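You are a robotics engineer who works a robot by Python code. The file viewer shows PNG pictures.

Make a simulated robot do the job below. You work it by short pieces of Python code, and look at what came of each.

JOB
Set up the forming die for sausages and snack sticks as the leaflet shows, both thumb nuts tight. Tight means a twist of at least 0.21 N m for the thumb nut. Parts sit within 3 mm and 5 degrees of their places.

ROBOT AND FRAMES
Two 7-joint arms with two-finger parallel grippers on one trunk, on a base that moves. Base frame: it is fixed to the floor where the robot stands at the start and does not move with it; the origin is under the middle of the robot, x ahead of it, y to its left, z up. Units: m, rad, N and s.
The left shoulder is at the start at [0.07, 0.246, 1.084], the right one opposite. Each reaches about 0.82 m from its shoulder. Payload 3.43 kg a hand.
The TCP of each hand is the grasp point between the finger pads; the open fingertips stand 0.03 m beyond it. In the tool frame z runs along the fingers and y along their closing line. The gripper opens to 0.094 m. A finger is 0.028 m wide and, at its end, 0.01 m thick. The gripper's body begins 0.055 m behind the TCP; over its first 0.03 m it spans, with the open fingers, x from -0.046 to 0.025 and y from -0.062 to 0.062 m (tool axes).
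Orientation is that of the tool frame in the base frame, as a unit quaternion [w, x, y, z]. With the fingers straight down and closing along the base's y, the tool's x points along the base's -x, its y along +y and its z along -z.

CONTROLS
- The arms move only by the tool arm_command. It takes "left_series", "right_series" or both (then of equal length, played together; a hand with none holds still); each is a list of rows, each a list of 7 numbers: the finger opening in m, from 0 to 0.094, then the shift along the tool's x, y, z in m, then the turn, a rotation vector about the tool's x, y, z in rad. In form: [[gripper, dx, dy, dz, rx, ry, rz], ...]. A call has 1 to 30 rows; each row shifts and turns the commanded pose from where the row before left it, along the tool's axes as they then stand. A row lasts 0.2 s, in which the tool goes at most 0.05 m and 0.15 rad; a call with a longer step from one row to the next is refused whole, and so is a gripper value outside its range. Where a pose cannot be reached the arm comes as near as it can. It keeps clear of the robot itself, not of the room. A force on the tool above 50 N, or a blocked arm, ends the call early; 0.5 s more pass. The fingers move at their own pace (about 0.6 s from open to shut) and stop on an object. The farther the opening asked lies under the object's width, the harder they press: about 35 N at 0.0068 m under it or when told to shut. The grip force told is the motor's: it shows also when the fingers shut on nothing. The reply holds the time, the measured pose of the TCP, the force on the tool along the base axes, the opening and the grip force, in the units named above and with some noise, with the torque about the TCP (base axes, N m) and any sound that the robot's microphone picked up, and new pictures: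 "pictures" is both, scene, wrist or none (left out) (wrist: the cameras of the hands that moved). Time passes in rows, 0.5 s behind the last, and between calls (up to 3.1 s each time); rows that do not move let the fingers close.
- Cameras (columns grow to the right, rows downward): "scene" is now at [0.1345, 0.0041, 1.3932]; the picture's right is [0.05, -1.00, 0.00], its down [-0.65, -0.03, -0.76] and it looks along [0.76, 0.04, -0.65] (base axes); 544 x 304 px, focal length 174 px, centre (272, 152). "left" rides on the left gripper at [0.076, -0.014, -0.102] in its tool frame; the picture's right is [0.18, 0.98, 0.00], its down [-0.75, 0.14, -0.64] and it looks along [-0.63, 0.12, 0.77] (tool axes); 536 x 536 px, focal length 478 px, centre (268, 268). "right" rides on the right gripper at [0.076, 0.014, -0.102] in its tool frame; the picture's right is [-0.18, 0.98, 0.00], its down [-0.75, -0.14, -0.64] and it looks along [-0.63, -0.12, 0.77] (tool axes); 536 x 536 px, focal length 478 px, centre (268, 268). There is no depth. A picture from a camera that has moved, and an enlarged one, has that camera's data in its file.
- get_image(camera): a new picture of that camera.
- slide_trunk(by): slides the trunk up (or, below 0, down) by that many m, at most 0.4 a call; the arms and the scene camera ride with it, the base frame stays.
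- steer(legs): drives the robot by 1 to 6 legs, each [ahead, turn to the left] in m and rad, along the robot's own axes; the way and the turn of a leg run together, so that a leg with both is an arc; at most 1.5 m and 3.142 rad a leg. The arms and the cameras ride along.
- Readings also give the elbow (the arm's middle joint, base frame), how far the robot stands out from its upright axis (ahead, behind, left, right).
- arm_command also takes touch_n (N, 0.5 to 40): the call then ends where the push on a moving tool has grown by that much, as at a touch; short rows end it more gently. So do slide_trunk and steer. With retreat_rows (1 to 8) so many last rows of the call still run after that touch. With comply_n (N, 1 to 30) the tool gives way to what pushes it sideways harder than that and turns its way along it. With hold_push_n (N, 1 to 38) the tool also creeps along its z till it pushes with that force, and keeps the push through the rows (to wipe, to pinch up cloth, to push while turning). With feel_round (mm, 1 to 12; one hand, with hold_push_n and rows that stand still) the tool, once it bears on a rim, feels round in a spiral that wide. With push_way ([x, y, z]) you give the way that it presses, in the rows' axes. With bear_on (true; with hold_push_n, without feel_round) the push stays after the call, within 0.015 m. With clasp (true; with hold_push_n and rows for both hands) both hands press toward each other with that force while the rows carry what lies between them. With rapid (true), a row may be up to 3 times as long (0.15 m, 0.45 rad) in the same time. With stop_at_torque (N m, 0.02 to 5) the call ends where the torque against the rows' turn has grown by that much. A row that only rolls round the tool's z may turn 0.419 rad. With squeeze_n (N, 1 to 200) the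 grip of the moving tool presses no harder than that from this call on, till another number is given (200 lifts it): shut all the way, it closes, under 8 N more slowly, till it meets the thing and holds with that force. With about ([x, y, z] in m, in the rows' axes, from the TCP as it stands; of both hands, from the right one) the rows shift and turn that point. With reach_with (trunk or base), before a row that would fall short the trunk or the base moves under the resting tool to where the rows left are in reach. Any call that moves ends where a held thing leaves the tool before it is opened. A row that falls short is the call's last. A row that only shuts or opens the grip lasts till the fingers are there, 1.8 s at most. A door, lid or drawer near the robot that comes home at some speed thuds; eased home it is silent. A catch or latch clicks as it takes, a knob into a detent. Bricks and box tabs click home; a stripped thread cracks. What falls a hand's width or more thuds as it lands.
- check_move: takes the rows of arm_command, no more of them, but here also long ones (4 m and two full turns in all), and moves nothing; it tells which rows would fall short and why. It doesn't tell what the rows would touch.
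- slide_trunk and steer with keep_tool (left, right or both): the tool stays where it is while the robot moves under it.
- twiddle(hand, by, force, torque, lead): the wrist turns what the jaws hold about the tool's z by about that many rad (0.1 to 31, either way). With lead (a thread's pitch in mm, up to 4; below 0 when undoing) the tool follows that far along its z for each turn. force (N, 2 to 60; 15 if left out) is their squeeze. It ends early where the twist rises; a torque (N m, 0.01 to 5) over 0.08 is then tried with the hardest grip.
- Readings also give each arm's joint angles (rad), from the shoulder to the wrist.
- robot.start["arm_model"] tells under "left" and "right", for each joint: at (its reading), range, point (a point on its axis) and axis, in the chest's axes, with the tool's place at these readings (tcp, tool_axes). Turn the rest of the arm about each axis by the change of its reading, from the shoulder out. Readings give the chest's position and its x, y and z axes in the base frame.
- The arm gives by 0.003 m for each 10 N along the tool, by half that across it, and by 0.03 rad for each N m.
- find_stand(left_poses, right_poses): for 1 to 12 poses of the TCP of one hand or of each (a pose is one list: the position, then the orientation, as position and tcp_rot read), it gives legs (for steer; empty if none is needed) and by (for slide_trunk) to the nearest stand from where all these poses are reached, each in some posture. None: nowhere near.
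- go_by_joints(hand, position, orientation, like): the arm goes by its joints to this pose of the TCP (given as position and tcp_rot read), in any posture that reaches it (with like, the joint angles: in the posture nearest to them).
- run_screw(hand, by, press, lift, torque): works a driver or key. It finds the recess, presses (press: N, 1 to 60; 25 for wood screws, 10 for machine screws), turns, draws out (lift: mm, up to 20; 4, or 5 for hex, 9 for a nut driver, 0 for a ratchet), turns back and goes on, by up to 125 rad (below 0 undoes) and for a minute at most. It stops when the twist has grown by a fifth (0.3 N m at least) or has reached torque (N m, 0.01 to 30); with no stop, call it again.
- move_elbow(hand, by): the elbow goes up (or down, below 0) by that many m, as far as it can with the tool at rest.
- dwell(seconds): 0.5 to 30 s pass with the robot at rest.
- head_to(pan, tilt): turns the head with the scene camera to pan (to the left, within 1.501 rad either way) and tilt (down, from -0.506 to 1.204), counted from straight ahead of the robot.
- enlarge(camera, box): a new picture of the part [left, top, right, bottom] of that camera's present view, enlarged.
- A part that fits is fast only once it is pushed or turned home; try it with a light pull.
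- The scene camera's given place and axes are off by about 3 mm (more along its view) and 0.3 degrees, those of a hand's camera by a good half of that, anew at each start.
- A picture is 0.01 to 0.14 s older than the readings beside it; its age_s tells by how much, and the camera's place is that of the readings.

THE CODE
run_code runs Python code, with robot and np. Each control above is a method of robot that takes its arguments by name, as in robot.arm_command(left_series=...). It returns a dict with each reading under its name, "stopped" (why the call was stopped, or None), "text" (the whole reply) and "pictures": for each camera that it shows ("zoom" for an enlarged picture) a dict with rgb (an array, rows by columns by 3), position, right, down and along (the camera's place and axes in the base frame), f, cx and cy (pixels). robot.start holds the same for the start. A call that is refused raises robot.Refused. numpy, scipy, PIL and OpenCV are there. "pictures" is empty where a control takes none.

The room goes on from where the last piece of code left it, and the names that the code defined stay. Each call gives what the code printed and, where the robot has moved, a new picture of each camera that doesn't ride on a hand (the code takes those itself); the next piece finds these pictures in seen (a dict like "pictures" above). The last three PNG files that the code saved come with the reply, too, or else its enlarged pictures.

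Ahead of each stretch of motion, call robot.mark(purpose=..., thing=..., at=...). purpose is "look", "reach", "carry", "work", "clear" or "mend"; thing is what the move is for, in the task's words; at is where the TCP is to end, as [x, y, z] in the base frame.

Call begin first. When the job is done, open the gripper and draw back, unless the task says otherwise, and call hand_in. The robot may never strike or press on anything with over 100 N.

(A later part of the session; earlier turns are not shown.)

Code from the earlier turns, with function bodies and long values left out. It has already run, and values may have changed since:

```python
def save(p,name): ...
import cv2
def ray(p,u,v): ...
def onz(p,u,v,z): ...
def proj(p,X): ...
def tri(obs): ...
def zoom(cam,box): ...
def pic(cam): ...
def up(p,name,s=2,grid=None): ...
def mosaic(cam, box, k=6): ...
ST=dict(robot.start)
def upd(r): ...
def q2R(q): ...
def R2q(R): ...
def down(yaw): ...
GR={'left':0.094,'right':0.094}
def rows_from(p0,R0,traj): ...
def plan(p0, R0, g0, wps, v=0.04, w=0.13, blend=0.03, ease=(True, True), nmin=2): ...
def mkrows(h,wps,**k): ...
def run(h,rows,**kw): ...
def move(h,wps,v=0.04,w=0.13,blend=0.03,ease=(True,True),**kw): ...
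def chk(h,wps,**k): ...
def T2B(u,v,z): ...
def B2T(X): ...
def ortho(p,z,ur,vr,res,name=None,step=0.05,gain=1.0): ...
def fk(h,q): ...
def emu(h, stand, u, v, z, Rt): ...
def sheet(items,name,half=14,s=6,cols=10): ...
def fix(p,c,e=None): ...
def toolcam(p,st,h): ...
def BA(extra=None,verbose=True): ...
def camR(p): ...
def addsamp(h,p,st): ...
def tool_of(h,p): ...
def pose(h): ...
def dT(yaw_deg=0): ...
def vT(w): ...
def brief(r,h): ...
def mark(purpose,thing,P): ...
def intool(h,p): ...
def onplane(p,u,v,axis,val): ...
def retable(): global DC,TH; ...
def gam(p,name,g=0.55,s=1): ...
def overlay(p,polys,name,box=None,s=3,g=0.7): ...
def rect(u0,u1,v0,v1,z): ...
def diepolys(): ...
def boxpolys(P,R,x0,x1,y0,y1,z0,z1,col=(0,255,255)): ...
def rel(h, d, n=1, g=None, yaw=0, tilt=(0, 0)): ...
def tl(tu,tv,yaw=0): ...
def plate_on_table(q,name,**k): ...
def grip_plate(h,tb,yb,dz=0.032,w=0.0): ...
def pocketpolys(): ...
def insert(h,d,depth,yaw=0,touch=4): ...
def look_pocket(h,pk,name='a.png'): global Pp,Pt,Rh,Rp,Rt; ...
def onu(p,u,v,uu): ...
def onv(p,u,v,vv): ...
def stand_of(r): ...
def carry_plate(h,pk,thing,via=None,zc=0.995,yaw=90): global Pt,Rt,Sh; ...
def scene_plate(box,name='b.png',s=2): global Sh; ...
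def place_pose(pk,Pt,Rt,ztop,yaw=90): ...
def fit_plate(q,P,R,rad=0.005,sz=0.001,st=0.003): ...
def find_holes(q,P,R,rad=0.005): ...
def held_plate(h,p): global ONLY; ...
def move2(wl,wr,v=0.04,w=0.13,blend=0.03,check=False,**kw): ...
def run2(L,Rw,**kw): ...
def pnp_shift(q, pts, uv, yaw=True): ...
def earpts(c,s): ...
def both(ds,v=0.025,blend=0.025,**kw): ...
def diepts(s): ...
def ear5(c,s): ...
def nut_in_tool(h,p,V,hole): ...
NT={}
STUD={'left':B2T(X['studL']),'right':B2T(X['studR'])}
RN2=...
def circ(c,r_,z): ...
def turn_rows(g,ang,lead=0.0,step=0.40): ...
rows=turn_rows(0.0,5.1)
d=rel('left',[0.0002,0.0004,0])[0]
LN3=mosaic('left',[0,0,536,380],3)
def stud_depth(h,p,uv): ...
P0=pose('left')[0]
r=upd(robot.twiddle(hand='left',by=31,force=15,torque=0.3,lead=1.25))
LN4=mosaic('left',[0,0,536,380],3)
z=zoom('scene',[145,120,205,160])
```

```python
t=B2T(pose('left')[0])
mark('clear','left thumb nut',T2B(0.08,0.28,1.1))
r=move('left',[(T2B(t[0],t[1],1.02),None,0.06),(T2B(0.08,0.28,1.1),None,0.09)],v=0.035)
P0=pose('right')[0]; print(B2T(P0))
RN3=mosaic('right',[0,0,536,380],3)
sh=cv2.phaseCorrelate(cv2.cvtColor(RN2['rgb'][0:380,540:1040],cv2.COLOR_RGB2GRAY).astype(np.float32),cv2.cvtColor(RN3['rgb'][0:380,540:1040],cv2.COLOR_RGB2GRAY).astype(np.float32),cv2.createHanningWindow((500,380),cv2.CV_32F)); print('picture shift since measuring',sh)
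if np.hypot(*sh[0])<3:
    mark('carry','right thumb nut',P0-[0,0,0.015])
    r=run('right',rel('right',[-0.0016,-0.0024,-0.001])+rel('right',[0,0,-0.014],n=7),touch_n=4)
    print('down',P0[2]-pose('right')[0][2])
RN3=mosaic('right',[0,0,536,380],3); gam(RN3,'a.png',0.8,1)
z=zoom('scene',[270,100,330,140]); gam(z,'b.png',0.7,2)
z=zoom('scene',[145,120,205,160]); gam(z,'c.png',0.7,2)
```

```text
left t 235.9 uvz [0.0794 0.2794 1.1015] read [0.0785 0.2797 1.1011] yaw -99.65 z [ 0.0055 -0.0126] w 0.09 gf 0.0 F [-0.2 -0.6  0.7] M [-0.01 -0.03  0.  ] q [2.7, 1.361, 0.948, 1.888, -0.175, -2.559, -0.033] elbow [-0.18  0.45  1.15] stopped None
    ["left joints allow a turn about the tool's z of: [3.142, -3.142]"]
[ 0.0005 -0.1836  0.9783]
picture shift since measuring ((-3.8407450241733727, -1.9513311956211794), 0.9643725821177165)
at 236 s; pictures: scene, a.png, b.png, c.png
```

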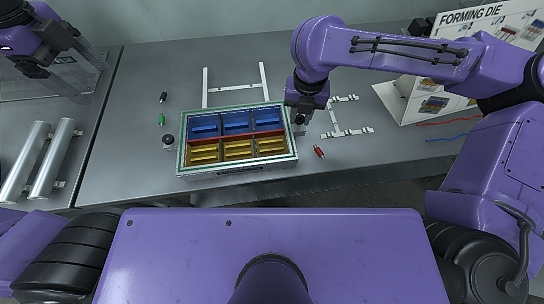

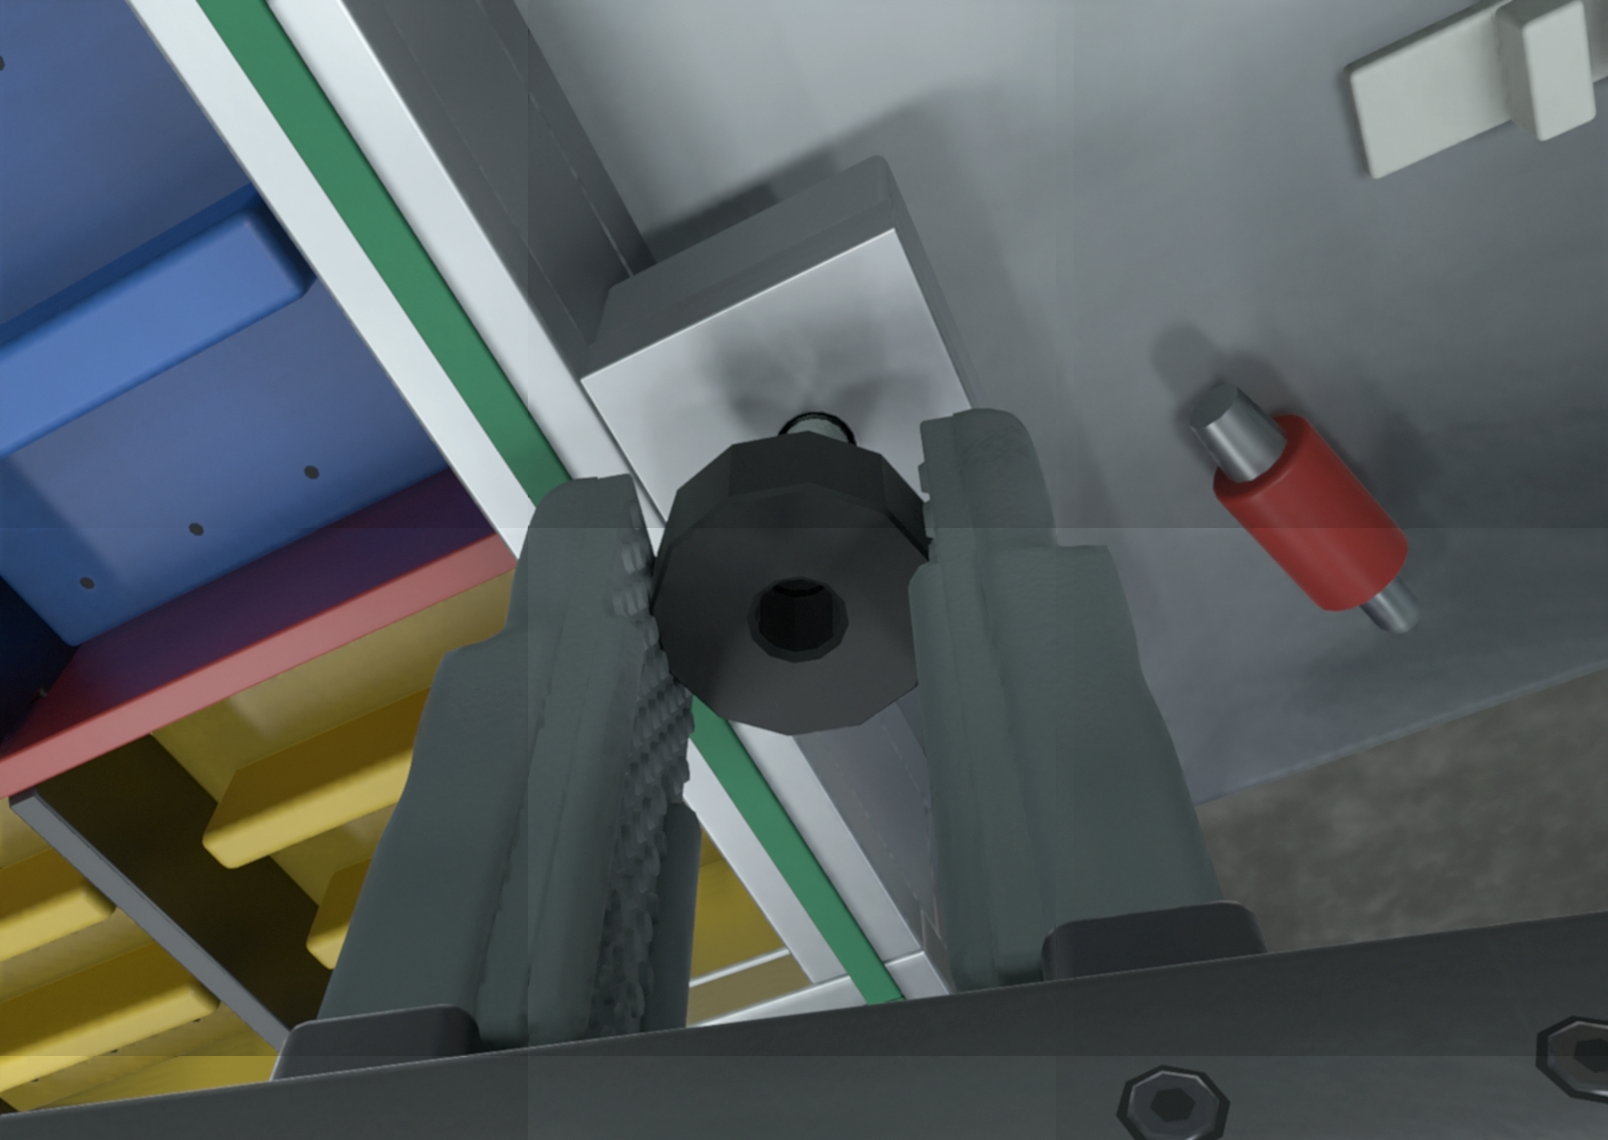

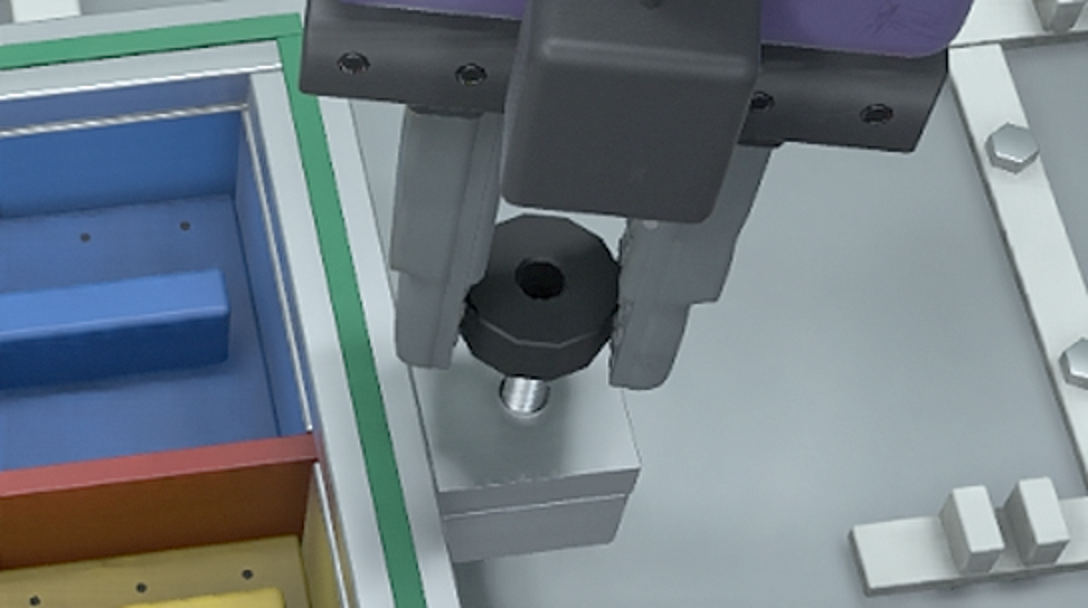

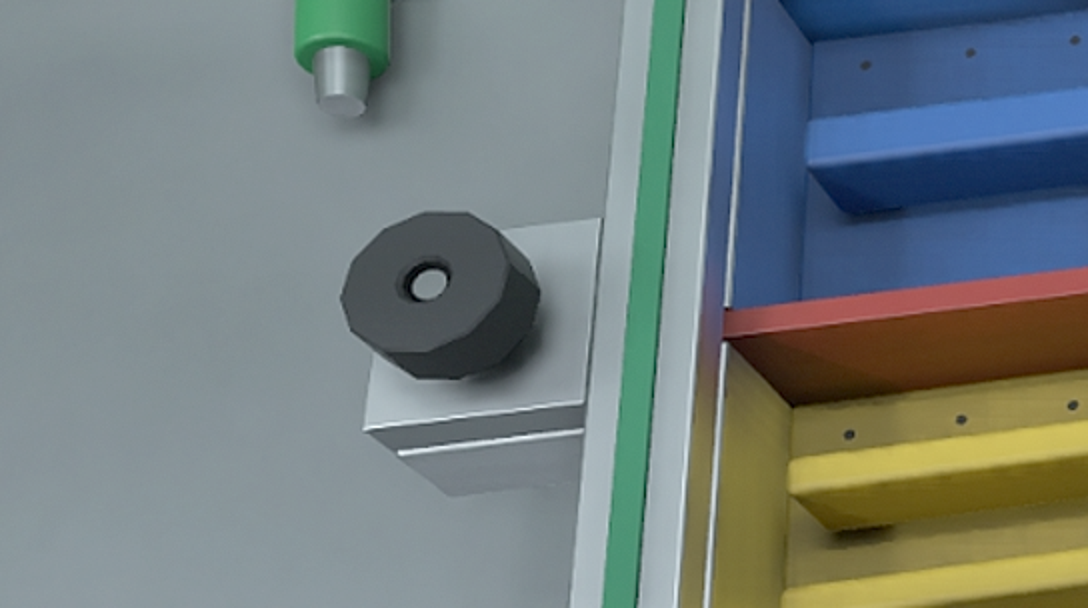

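```python
P0=pose('right')[0]
mark('carry','right thumb nut',P0-[0,0,0.014])
r=run('right',rel('right',[-0.0014,-0.0019,-0.001])+rel('right',[0,0,-0.0125],n=6),touch_n=4)
dn=P0[2]-pose('right')[0][2]; print('down',dn)
if dn>0.010:
    mark('work','right thumb nut',T2B(STUD['right'][0],STUD['right'][1],0.958))
    r=run('right',[[0.0,0,0,0,0,0,0]]*2+turn_rows(0.0,3.8),hold_push_n=4,stop_at_torque=0.15)
RN3=mosaic('right',[0,0,536,380],3); gam(RN3,'a.png',0.8,1)
z=zoom('scene',[270,100,330,140]); gam(z,'b.png',0.7,2)
```

```text
right t 237.7 uvz [-0.001  -0.1873  0.9649] read [-0.0004 -0.1867  0.9636] yaw 164.86 z [-0.0041  0.0026] w 0.028 gf 35.3 F [-0.6 -0.5 -0.7] M [ 0.02 -0.01 -0.01] q [1.855, 0.681, 1.504, 2.089, -0.712, -1.895, -1.014] elbow [-0.13 -0.5   1.15] stopped None
    ["right joints allow a turn about the tool's z of: [5.236, -2.618]"]
down 0.013458533817320428
right t 240.8 uvz [ 0.0006 -0.187   0.9638] read [ 0.0009 -0.1868  0.9621] yaw -53.11 z [ 0.0024 -0.0009] w 0.028 gf 34.9 F [1.1 0.  2.8] M [0.01 0.02 0.05] q [2.759, 0.192, 0.632, 2.093, -0.206, -1.044, 1.936] elbow [-0.22 -0.36  1.34] stopped None
    ["right joints allow a turn about the tool's z of: [1.571, -6.283]"]
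at 241 s; pictures: scene, a.png, b.png
```

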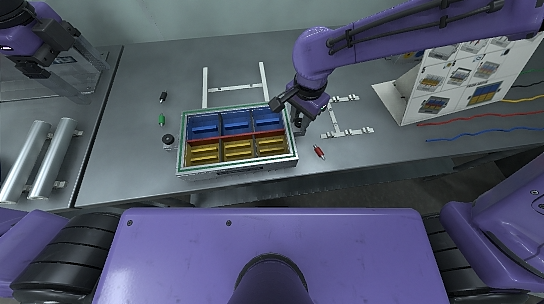

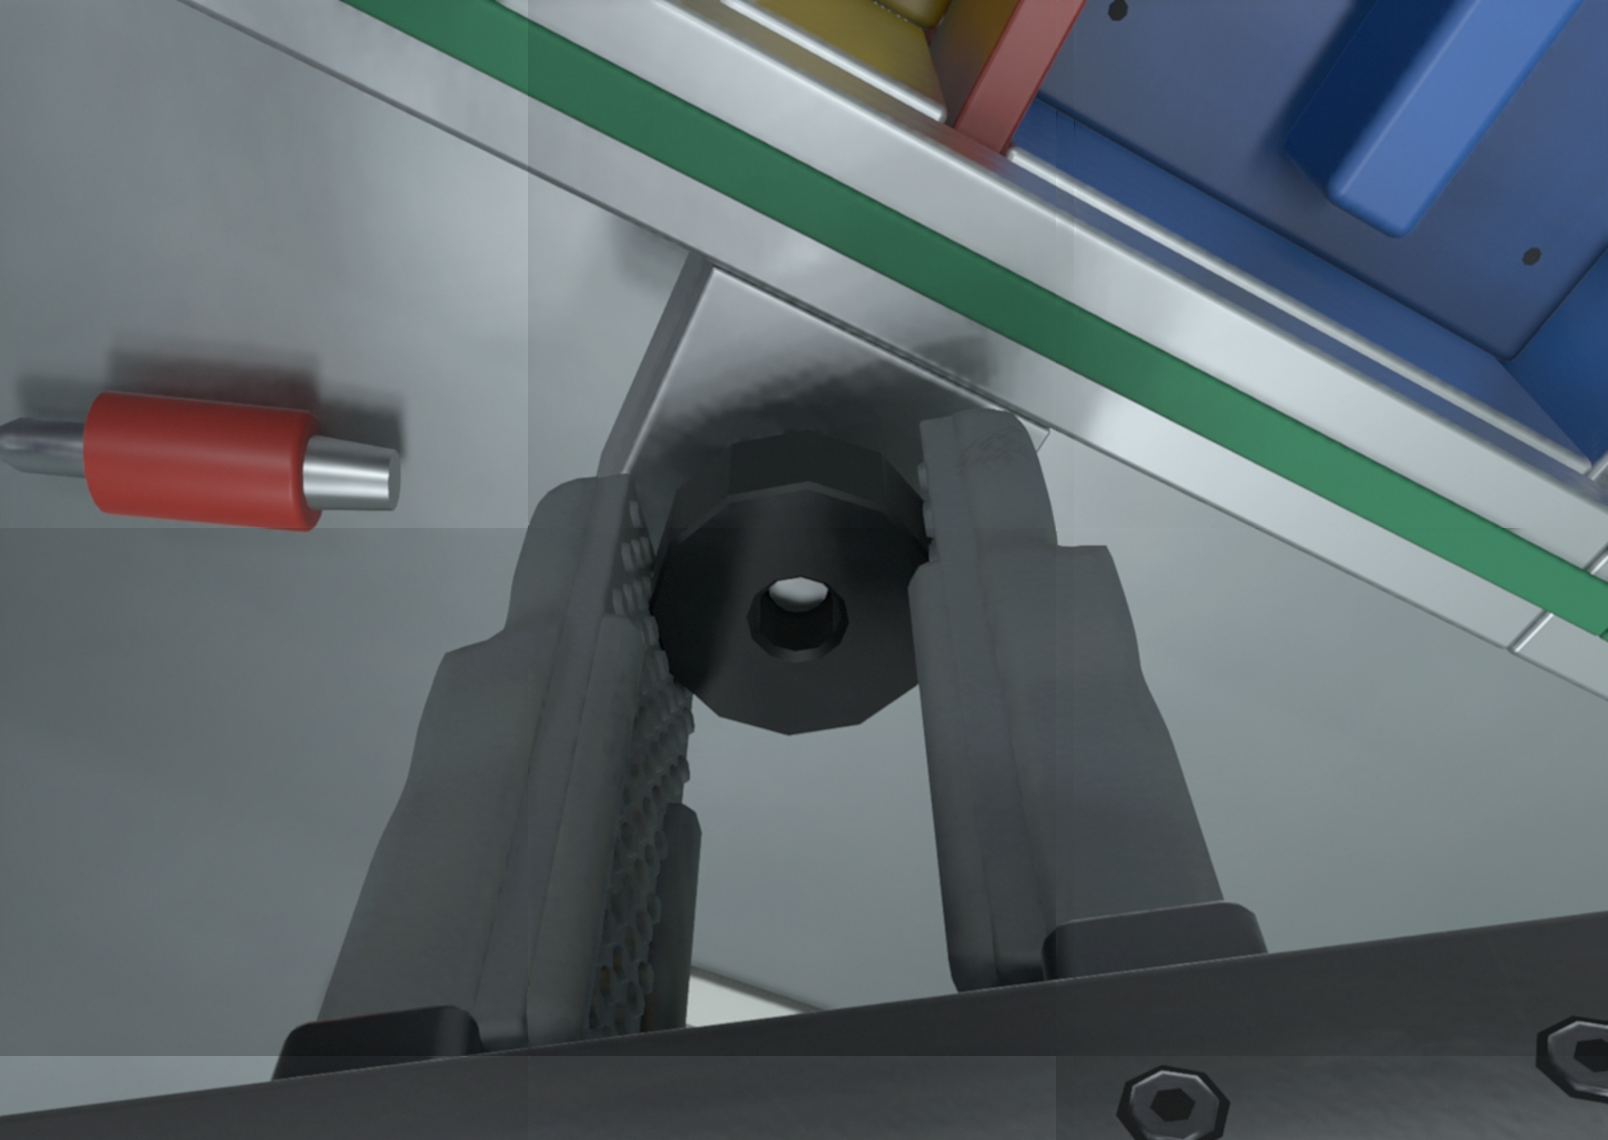

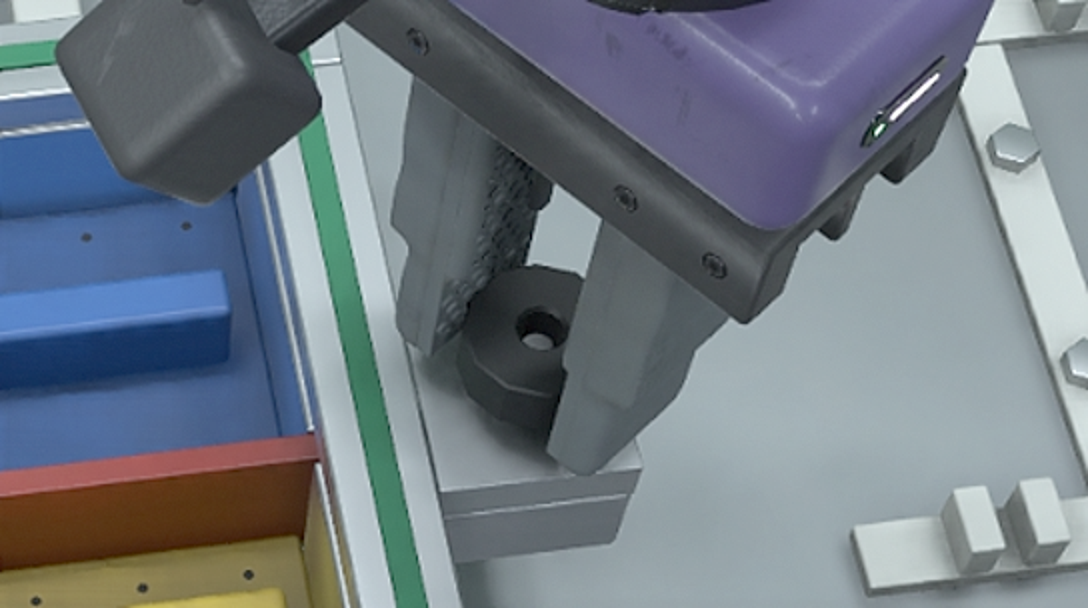

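```python
print('stud tip under the nut top',stud_depth('right',RN3,(798,612)))
P0=pose('right')[0]
r=upd(robot.twiddle(hand='right',by=31,force=15,torque=0.3,lead=1.25)); brief(r,'right')
GR['right']=r['right_width']
print('down',P0[2]-pose('right')[0][2])
RN4=mosaic('right',[0,0,536,380],3); gam(RN4,'a.png',0.8,1)
z=zoom('scene',[270,100,330,140]); gam(z,'b.png',0.7,2)
z=zoom('scene',[145,120,205,160]); gam(z,'c.png',0.7,2)
```

```text
stud tip under the nut top 0.005951783360070316
right t 278.9 uvz [ 0.0004 -0.1868  0.9602] read [-0.0008 -0.1876  0.9583] yaw -144.75 z [-0.0008  0.0038] w 0.0294 gf 13.1 F [-0.4 -0.4  0.1] M [ 0.03 -0.02 -0.06] q [2.967, -0.185, 0.435, 2.094, 0.382, -0.951, 3.005] elbow [-0.26 -0.25  1.36] stopped the arm has no room for the strokes
    ['fingers rolled: 8.116', 'strokes: 9', 'stopped: the arm has no room for the strokes']
down 0.0036106208944244322
at 279 s; pictures: scene, a.png, b.png, c.png
```

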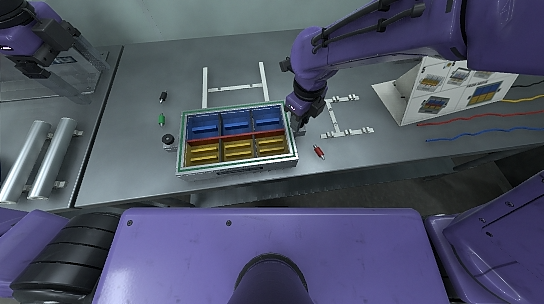

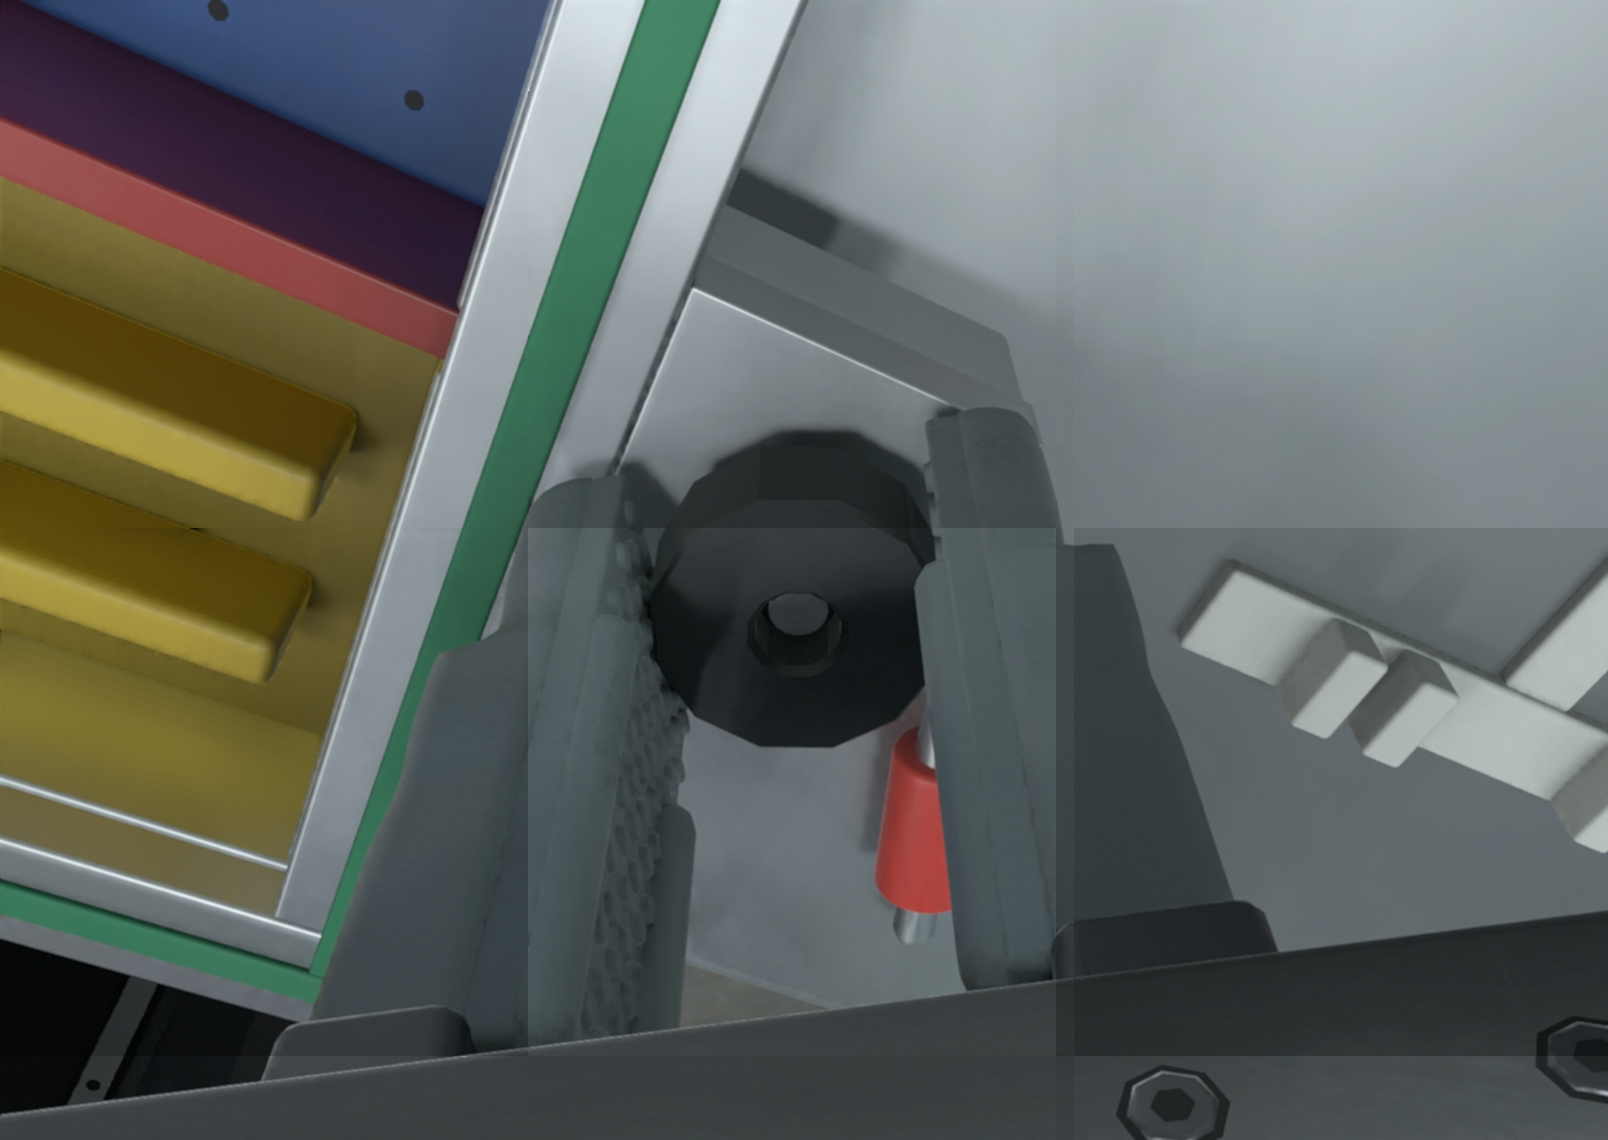

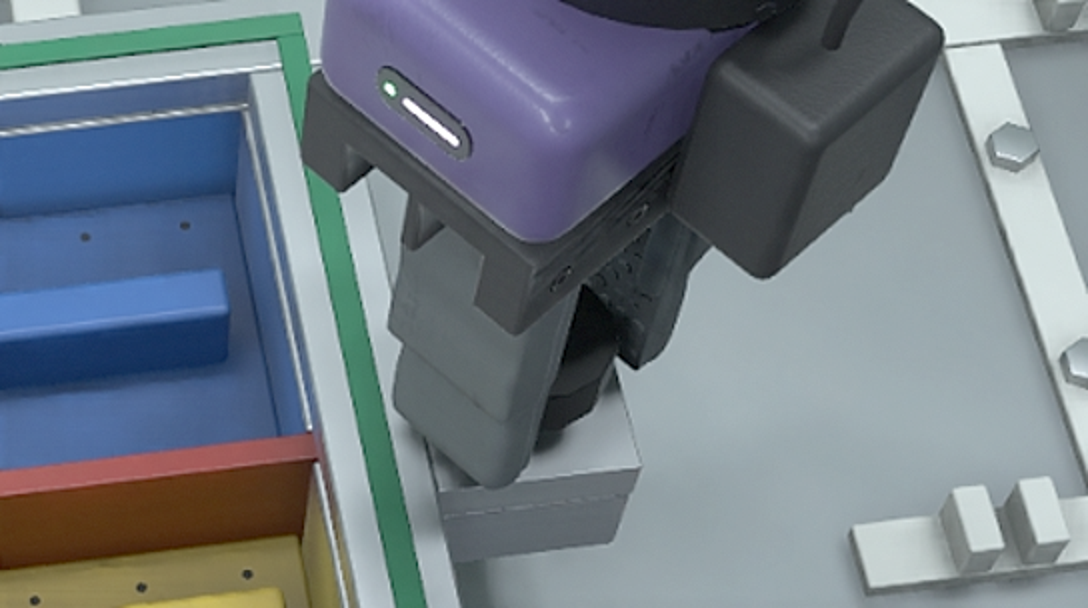

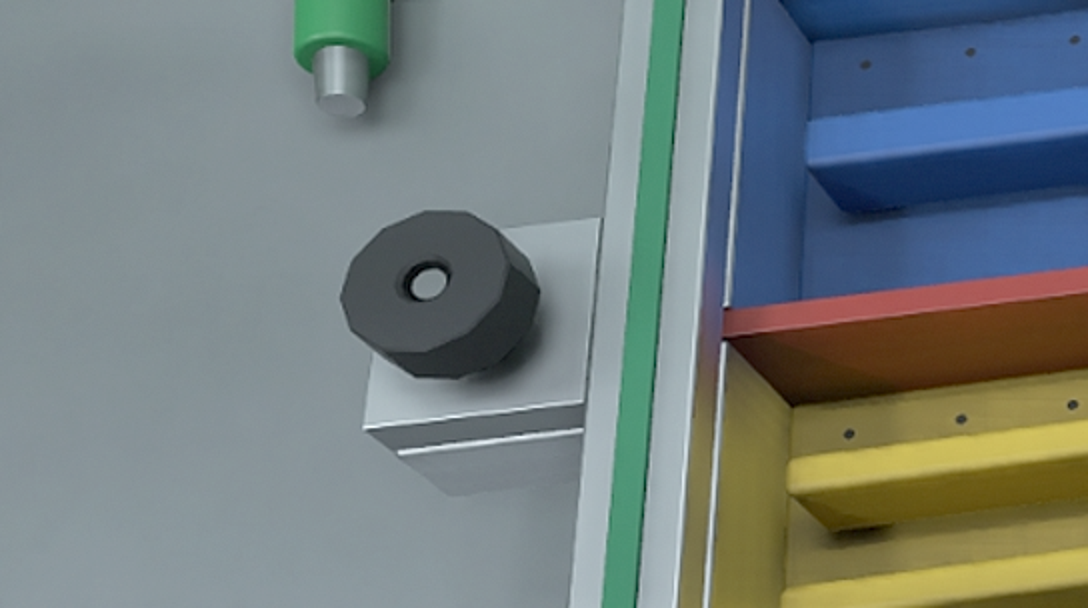

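```python
print(GR)
P,R=pose('right'); print(P,R)
p=robot.get_image(camera='right')
print(p['text'][:1500])
from PIL import Image
Image.fromarray(p['pictures']['right']['rgb']).save('r_now.png')
```

```text
{'left': 0.09, 'right': 0.0294}
[0.6512 0.0463 0.9602] Rotation.from_matrix(array([[ 0.5665,  0.8241, -0.002 ],
                            [ 0.8241, -0.5665,  0.0033],
                            [ 0.0015, -0.0035, -1.    ]]))
taken
at 279 s; pictures: r_now.png
```

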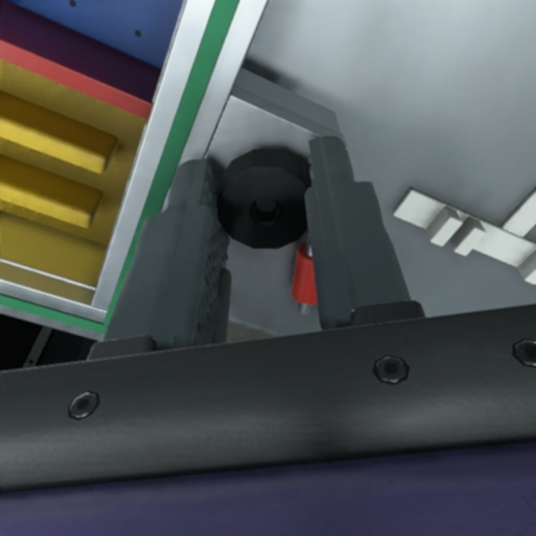

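```python
print({k:ST[k] for k in ST if k.startswith('right')})
am=robot.start['arm_model']['right']
print({k:(v['range'] if isinstance(v,dict) and 'range' in v else None) for k,v in am.items()} if isinstance(am,dict) else am)
for a in (-4.3,-5.0,-5.6):
    rows=[[0.042,0,0,0,0,0,0]]+turn_rows(0.042,a)
    print(a,robot.check_move(right_series=rows)['text'][:500])
```

```text
{'right_position': [0.6504, 0.0452, 0.9583], 'right_tcp_rot': [-0.002, 0.885, 0.465, 0.0], 'right_force': [-0.2, -0.5, 0.1], 'right_moment': [0.04, -0.01, -0.06], 'right_width': 0.0294, 'right_grip_force': 13.1, 'right_joint angles': [2.967, -0.185, 0.435, 2.094, 0.382, -0.951, 3.005], 'right_elbow': [0.432, -0.1044, 1.3582], "right joints allow a turn about the tool's z of": [1.571, -6.283], 'right_mean force': [0.38, -0.34, -0.41]}
{'at': None, 'range': None, 'point': None, 'axis': None, 'slides': None, 'tcp': None, 'tool_axes': None}
-4.3 every row is in reach
-5.0 every row is in reach
-5.6 every row is in reach
at 279 s; pictures: scene
```

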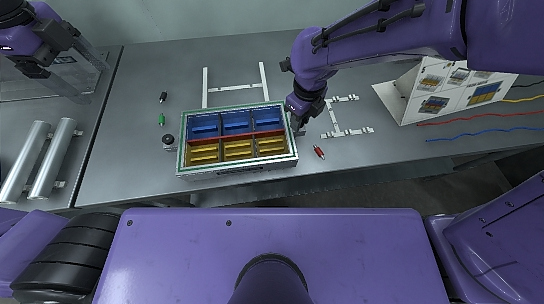

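```python
mark('work','right thumb nut',T2B(-0.0001,-0.1859,0.9590))
rows=[[0.042,0,0,0,0,0,0]]+turn_rows(0.042,-5.0,lead=0.00125*1.4)
r=run('right',rows)
print(r["right joints allow a turn about the tool's z of"])
p=pic('right'); save(p,'r1.png') if 'save' in globals() else None
```

```text
right t 282.6 uvz [-0.0004 -0.1868  0.9602] read [-0.0005 -0.1872  0.9613] yaw 142.22 z [-0.0005  0.0022] w 0.0424 gf 0.0 F [-0.4 -0.4 -0.3] M [0.01 0.01 0.  ] q [2.091, 0.644, 1.262, 2.093, -0.698, -1.662, -0.775] elbow [-0.14 -0.48  1.2 ] stopped None
    ["right joints allow a turn about the tool's z of: [4.887, -2.967]"]
[4.887, -2.967]
at 283 s; pictures: scene, r1.png
```

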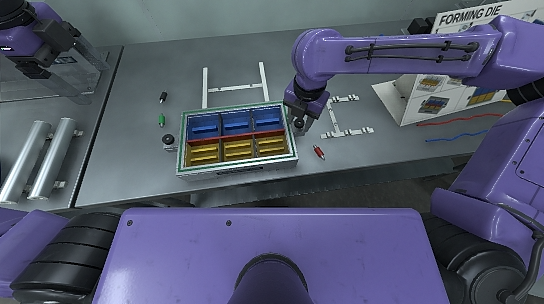

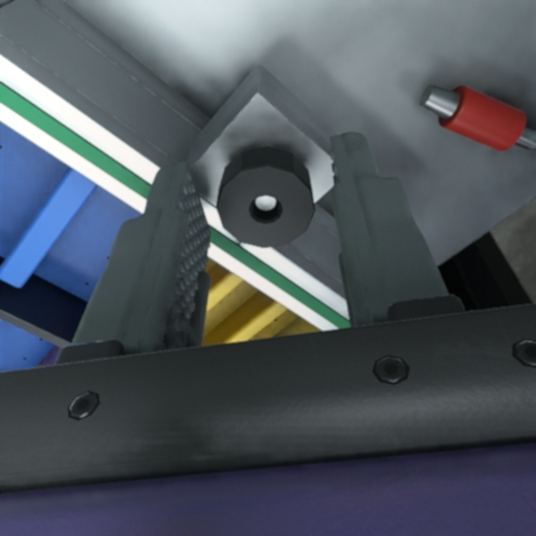

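```python
mark('work','right thumb nut',T2B(-0.0001,-0.1859,0.9585))
tot=0
for k in range(2):
    r=run('right',[[0.0,0,0,0,0,0,0]],squeeze_n=15)
    r=run('right',turn_rows(0.0,4.4,lead=0.00125),stop_at_torque=0.12)
    if r['stopped']: break
    tot+=4.4
    r=run('right',[[0.042,0,0,0,0,0,0]]+turn_rows(0.042,-4.4))
    if r['stopped']: break
print(tot)
p=pic('right'); save(p,'r2.png')
```

```text
right t 283.8 uvz [-0.0001 -0.1867  0.9601] read [-0.0003 -0.1873  0.9611] yaw 141.79 z [-0.0024  0.0021] w 0.0288 gf 13.2 F [-1.  -0.2  0.5] M [ 0.04 -0.04  0.01] q [2.093, 0.642, 1.258, 2.091, -0.698, -1.66, -0.77] elbow [-0.14 -0.49  1.2 ] stopped None
    ['left_mean force: [-0.12, 0.01, 0.03]', 'right_mean force: [0.17, 0.25, -0.16]', "right joints allow a turn about the tool's z of: [4.887, -2.967]"]
right t 286.7 uvz [-0.0008 -0.1881  0.959 ] read [ 0.0009 -0.1859  0.9587] yaw -110.20 z [-0.      0.0042] w 0.0283 gf 13.8 F [ 0.7  1.8 -0.7] M [0.02 0.02 0.02] q [2.901, -0.049, 0.492, 2.096, 0.157, -0.944, 2.583] elbow [-0.24 -0.29  1.36] stopped None
    ["right joints allow a turn about the tool's z of: [0.524, -6.283]"]
right t 290.0 uvz [-0.0007 -0.1862  0.9603] read [ 0.001  -0.1862  0.959 ] yaw 142.17 z [ 0.0002 -0.0004] w 0.0414 gf 0.1 F [ 0.2 -0.1  0.6] M [-0.02 -0.02  0.  ] q [2.084, 0.646, 1.271, 2.093, -0.7, -1.672, -0.766] elbow [-0.14 -0.49  1.2 ] stopped None
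    ["right joints allow a turn about the tool's z of: [4.887, -2.967]"]
right t 291.1 uvz [-0.0006 -0.186   0.9601] read [ 0.001 -0.186  0.959] yaw 142.18 z [ 0.0003 -0.0006] w 0.0294 gf 13.8 F [-1.2 -0.7  0.8] M [-0.01  0.    0.01] q [2.084, 0.644, 1.271, 2.093, -0.7, -1.67, -0.766] elbow [-0.14 -0.49  1.2 ] stopped None
    ['left_mean force: [0.08, 0.16, 0.12]', 'right_mean force: [-0.18, -0.13, 0.27]', "right joints allow a turn about the tool's z of: [4.887, -2.967]"]
right t 294.0 uvz [ 0.0009 -0.1871  0.9582] read [-0.001  -0.1863  0.9587] yaw -110.49 z [-0.0013  0.0069] w 0.0293 gf 13.0 F [ 0.3 -0.4  0.5] M [-0.02  0.06  0.  ] q [2.896, -0.042, 0.496, 2.094, 0.147, -0.946, 2.597] elbow [-0.24 -0.29  1.36] stopped None
    ["right joints allow a turn about the tool's z of: [0.524, -6.283]"]
right t 297.3 uvz [-0.0011 -0.1864  0.9585] read [-0.001  -0.1869  0.9586] yaw 142.04 z [-0.0034  0.0006] w 0.0421 gf 0.0 F [-0.5 -0.3 -0.2] M [ 0.02 -0.01 -0.01] q [2.08, 0.646, 1.269, 2.093, -0.702, -1.67, -0.768] elbow [-0.15 -0.49  1.2 ] stopped None
    ["right joints allow a turn about the tool's z of: [4.887, -2.967]"]
8.8
at 297 s; pictures: scene, r2.png
```

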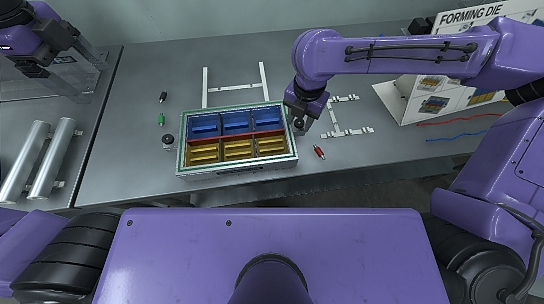

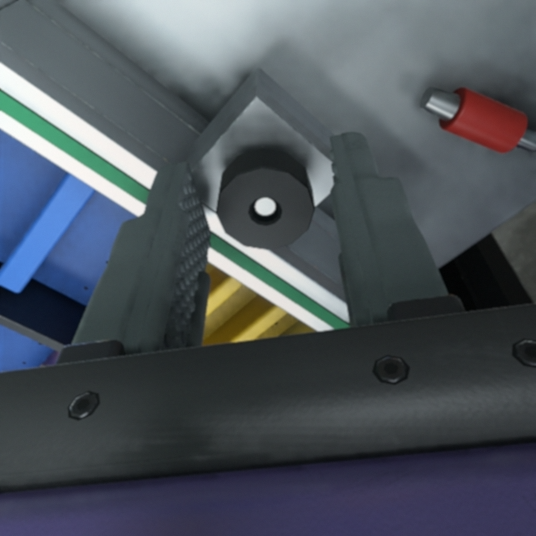

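```python
mark('work','right thumb nut',T2B(-0.0001,-0.1859,0.9578))
r=upd(robot.twiddle(hand='right',by=12,force=15,torque=0.3,lead=1.25))
brief(r,'right'); GR['right']=r['right_width']
print(r['text'])
p=pic('right'); save(p,'r3.png')
```

```text
right t 321.1 uvz [ 0.001  -0.1863  0.9566] read [ 0.0009 -0.1855  0.9565] yaw 27.66 z [-0.0118 -0.0046] w 0.0444 gf 0.1 F [ 0.1 -0.5  1.1] M [-0.03 -0.01  0.02] q [2.587, 0.353, 0.773, 2.082, -0.424, -1.185, 0.768] elbow [-0.19 -0.41  1.31] stopped the twist at the wrist rose to the torque asked for
    ['left_mean force: [-0.03, -0.12, 0.2]', 'right_mean force: [0.09, -0.59, 0.03]', 'fingers rolled: 5.114', 'strokes: 6', 'stopped: the twist at the wrist rose to the torque asked for']
clock: 321.1
left_position: [0.5635, 0.5112, 1.1008]
left_tcp_rot: [0.006, 0.639, 0.769, 0.0]
left_force: [0.7, -0.1, -0.6]
left_mean force: [-0.03, -0.12, 0.2]
left_moment: [-0.01, 0.01, 0.01]
left_width: 0.09
left_grip_force: 0.1
left_joint angles: [2.698, 1.36, 0.948, 1.888, -0.176, -2.557, -0.033]
left_elbow: [0.2637, 0.5807, 1.1538]
right_position: [0.6512, 0.0478, 0.9565]
right_tcp_rot: [-0.006, -0.407, 0.913, -0.002]
right_force: [0.3, -0.4, 1.1]
right_mean force: [0.09, -0.59, 0.03]
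right_moment: [-0.02, -0.02, 0.02]
right_width: 0.0444
right_grip_force: 0.1
right_joint angles: [2.587, 0.353, 0.773, 2.082, -0.424, -1.185, 0.768]
right_elbow: [0.5497, -0.2295, 1.31]
trunk travel left (down, up): [-0.664, 0.176]
robot x, y, heading: [0.2552, 0.0448, 0.21]
stands out: [0.46, 0.272, 0.594, 0.398]
chest position: [0.2531, 0.0441, 1.0844]
chest axes: [[0.9782, 0.2076, -0.0001], [-0.2076, 0.9782, -0.0002], [0.0001, 0.0002, 1.0]]
head pan, tilt: [0.002, 1.148]
fingers rolled: 5.114
strokes: 6
stopped: the twist at the wrist rose to the torque asked for
at 321 s; pictures: scene, r3.png
```

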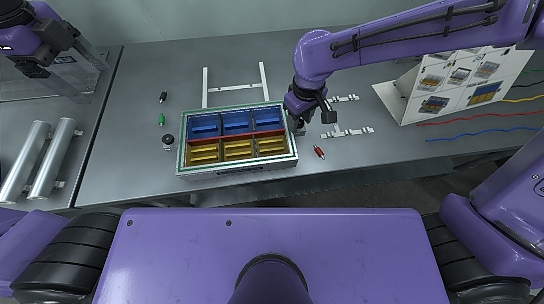

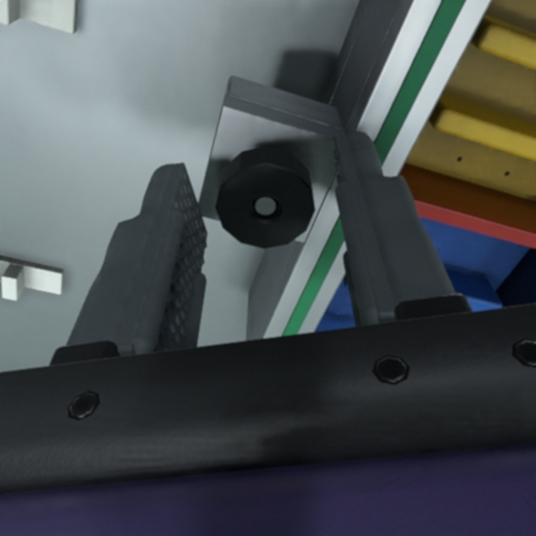

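```python
z=zoom('right',[195,120,335,260]); gam(z,'rz.png',0.5,1)
```

```text
at 321 s; pictures: rz.png
```

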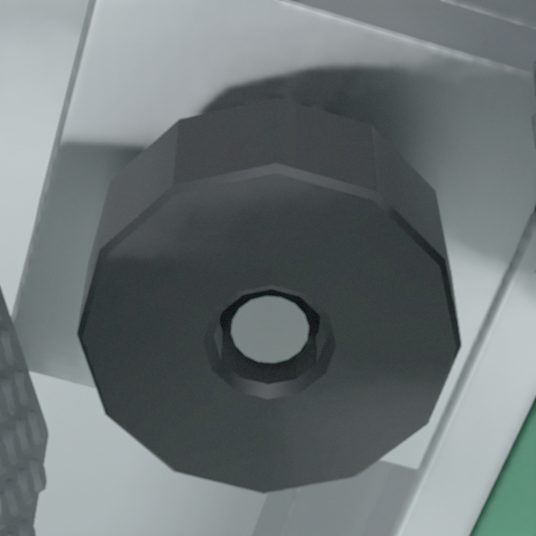

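```python
P,R=pose('right'); u,v,z=B2T(P)
wps=[(T2B(u,v,1.02),None,0.06),(T2B(0.06,-0.26,1.10),None,0.09)]
print(chk('right',wps))
mark('clear','right thumb nut',T2B(0.06,-0.26,1.10))
r=move('right',wps,v=0.03)
m=mosaic('scene',[140,85,330,190],6); gam(m,'final_die.png',0.8,1)
m2=mosaic('scene',[360,0,544,150],6); gam(m2,'final_leaf.png',0.8,1)
p=pic('right'); save(p,'r4.png')
```

```text
7 every row is in reach
{'stopped': None, 'text': 'every row is in reach', 'every row is in reach': '', 'pictures': {}}
right t 323.3 uvz [ 0.0595 -0.2594  1.1009] read [ 0.0599 -0.2581  1.1003] yaw 27.83 z [-0.0119 -0.0045] w 0.0896 gf 0.0 F [0.5 0.5 0. ] M [-0.04  0.01  0.  ] q [2.704, 0.459, 0.752, 1.717, -0.101, -1.716, 0.641] elbow [-0.22 -0.44  1.32] stopped None
    ["right joints allow a turn about the tool's z of: [2.793, -4.712]"]
at 323 s; pictures: scene, final_die.png, final_leaf.png, r4.png
```

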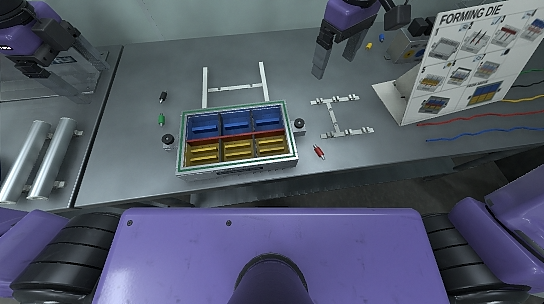

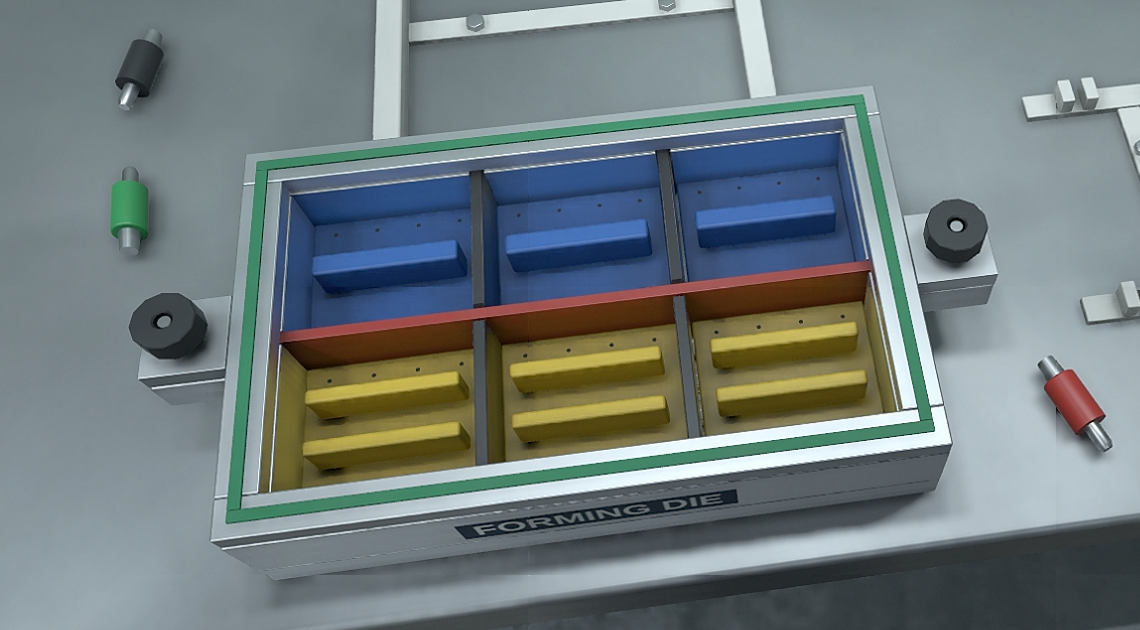

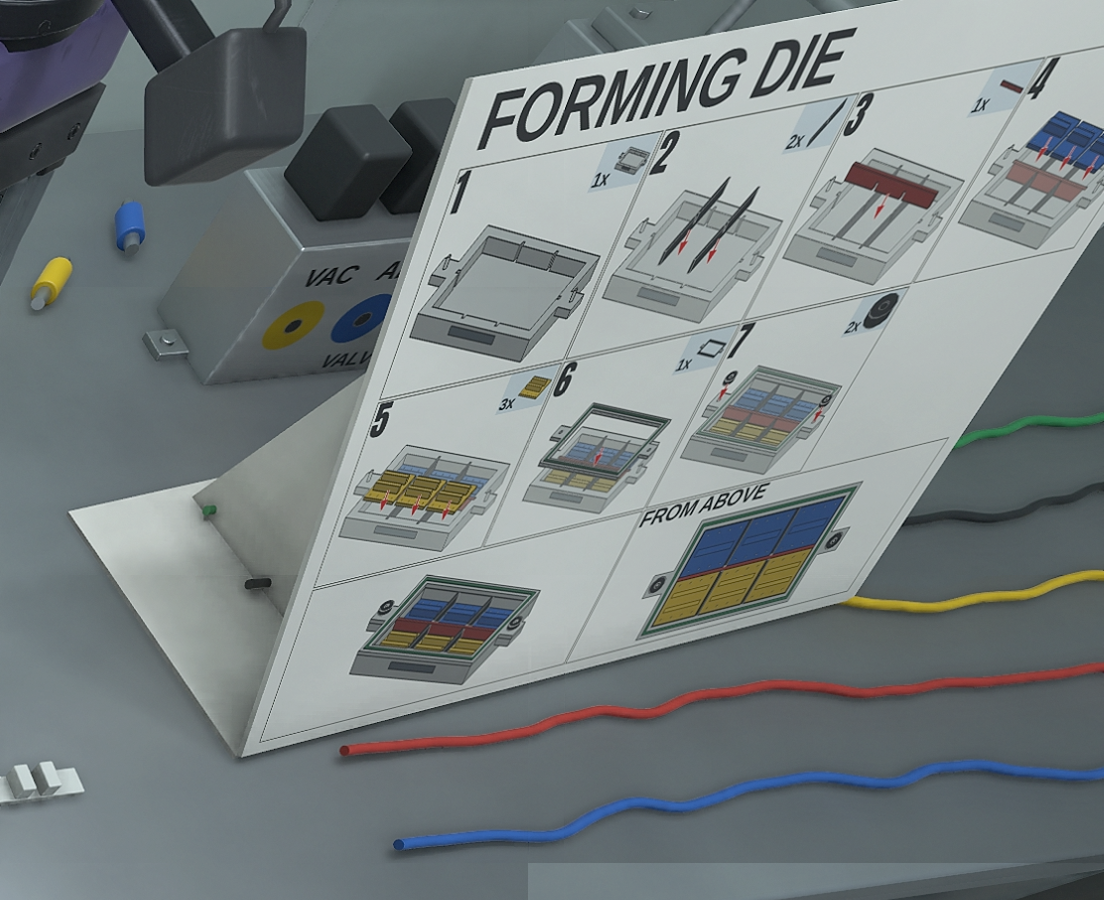

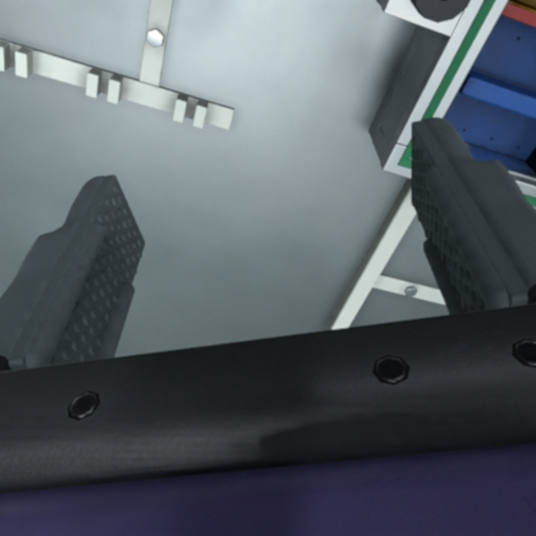

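Request:
hand_in()

```text
Handed in.
```

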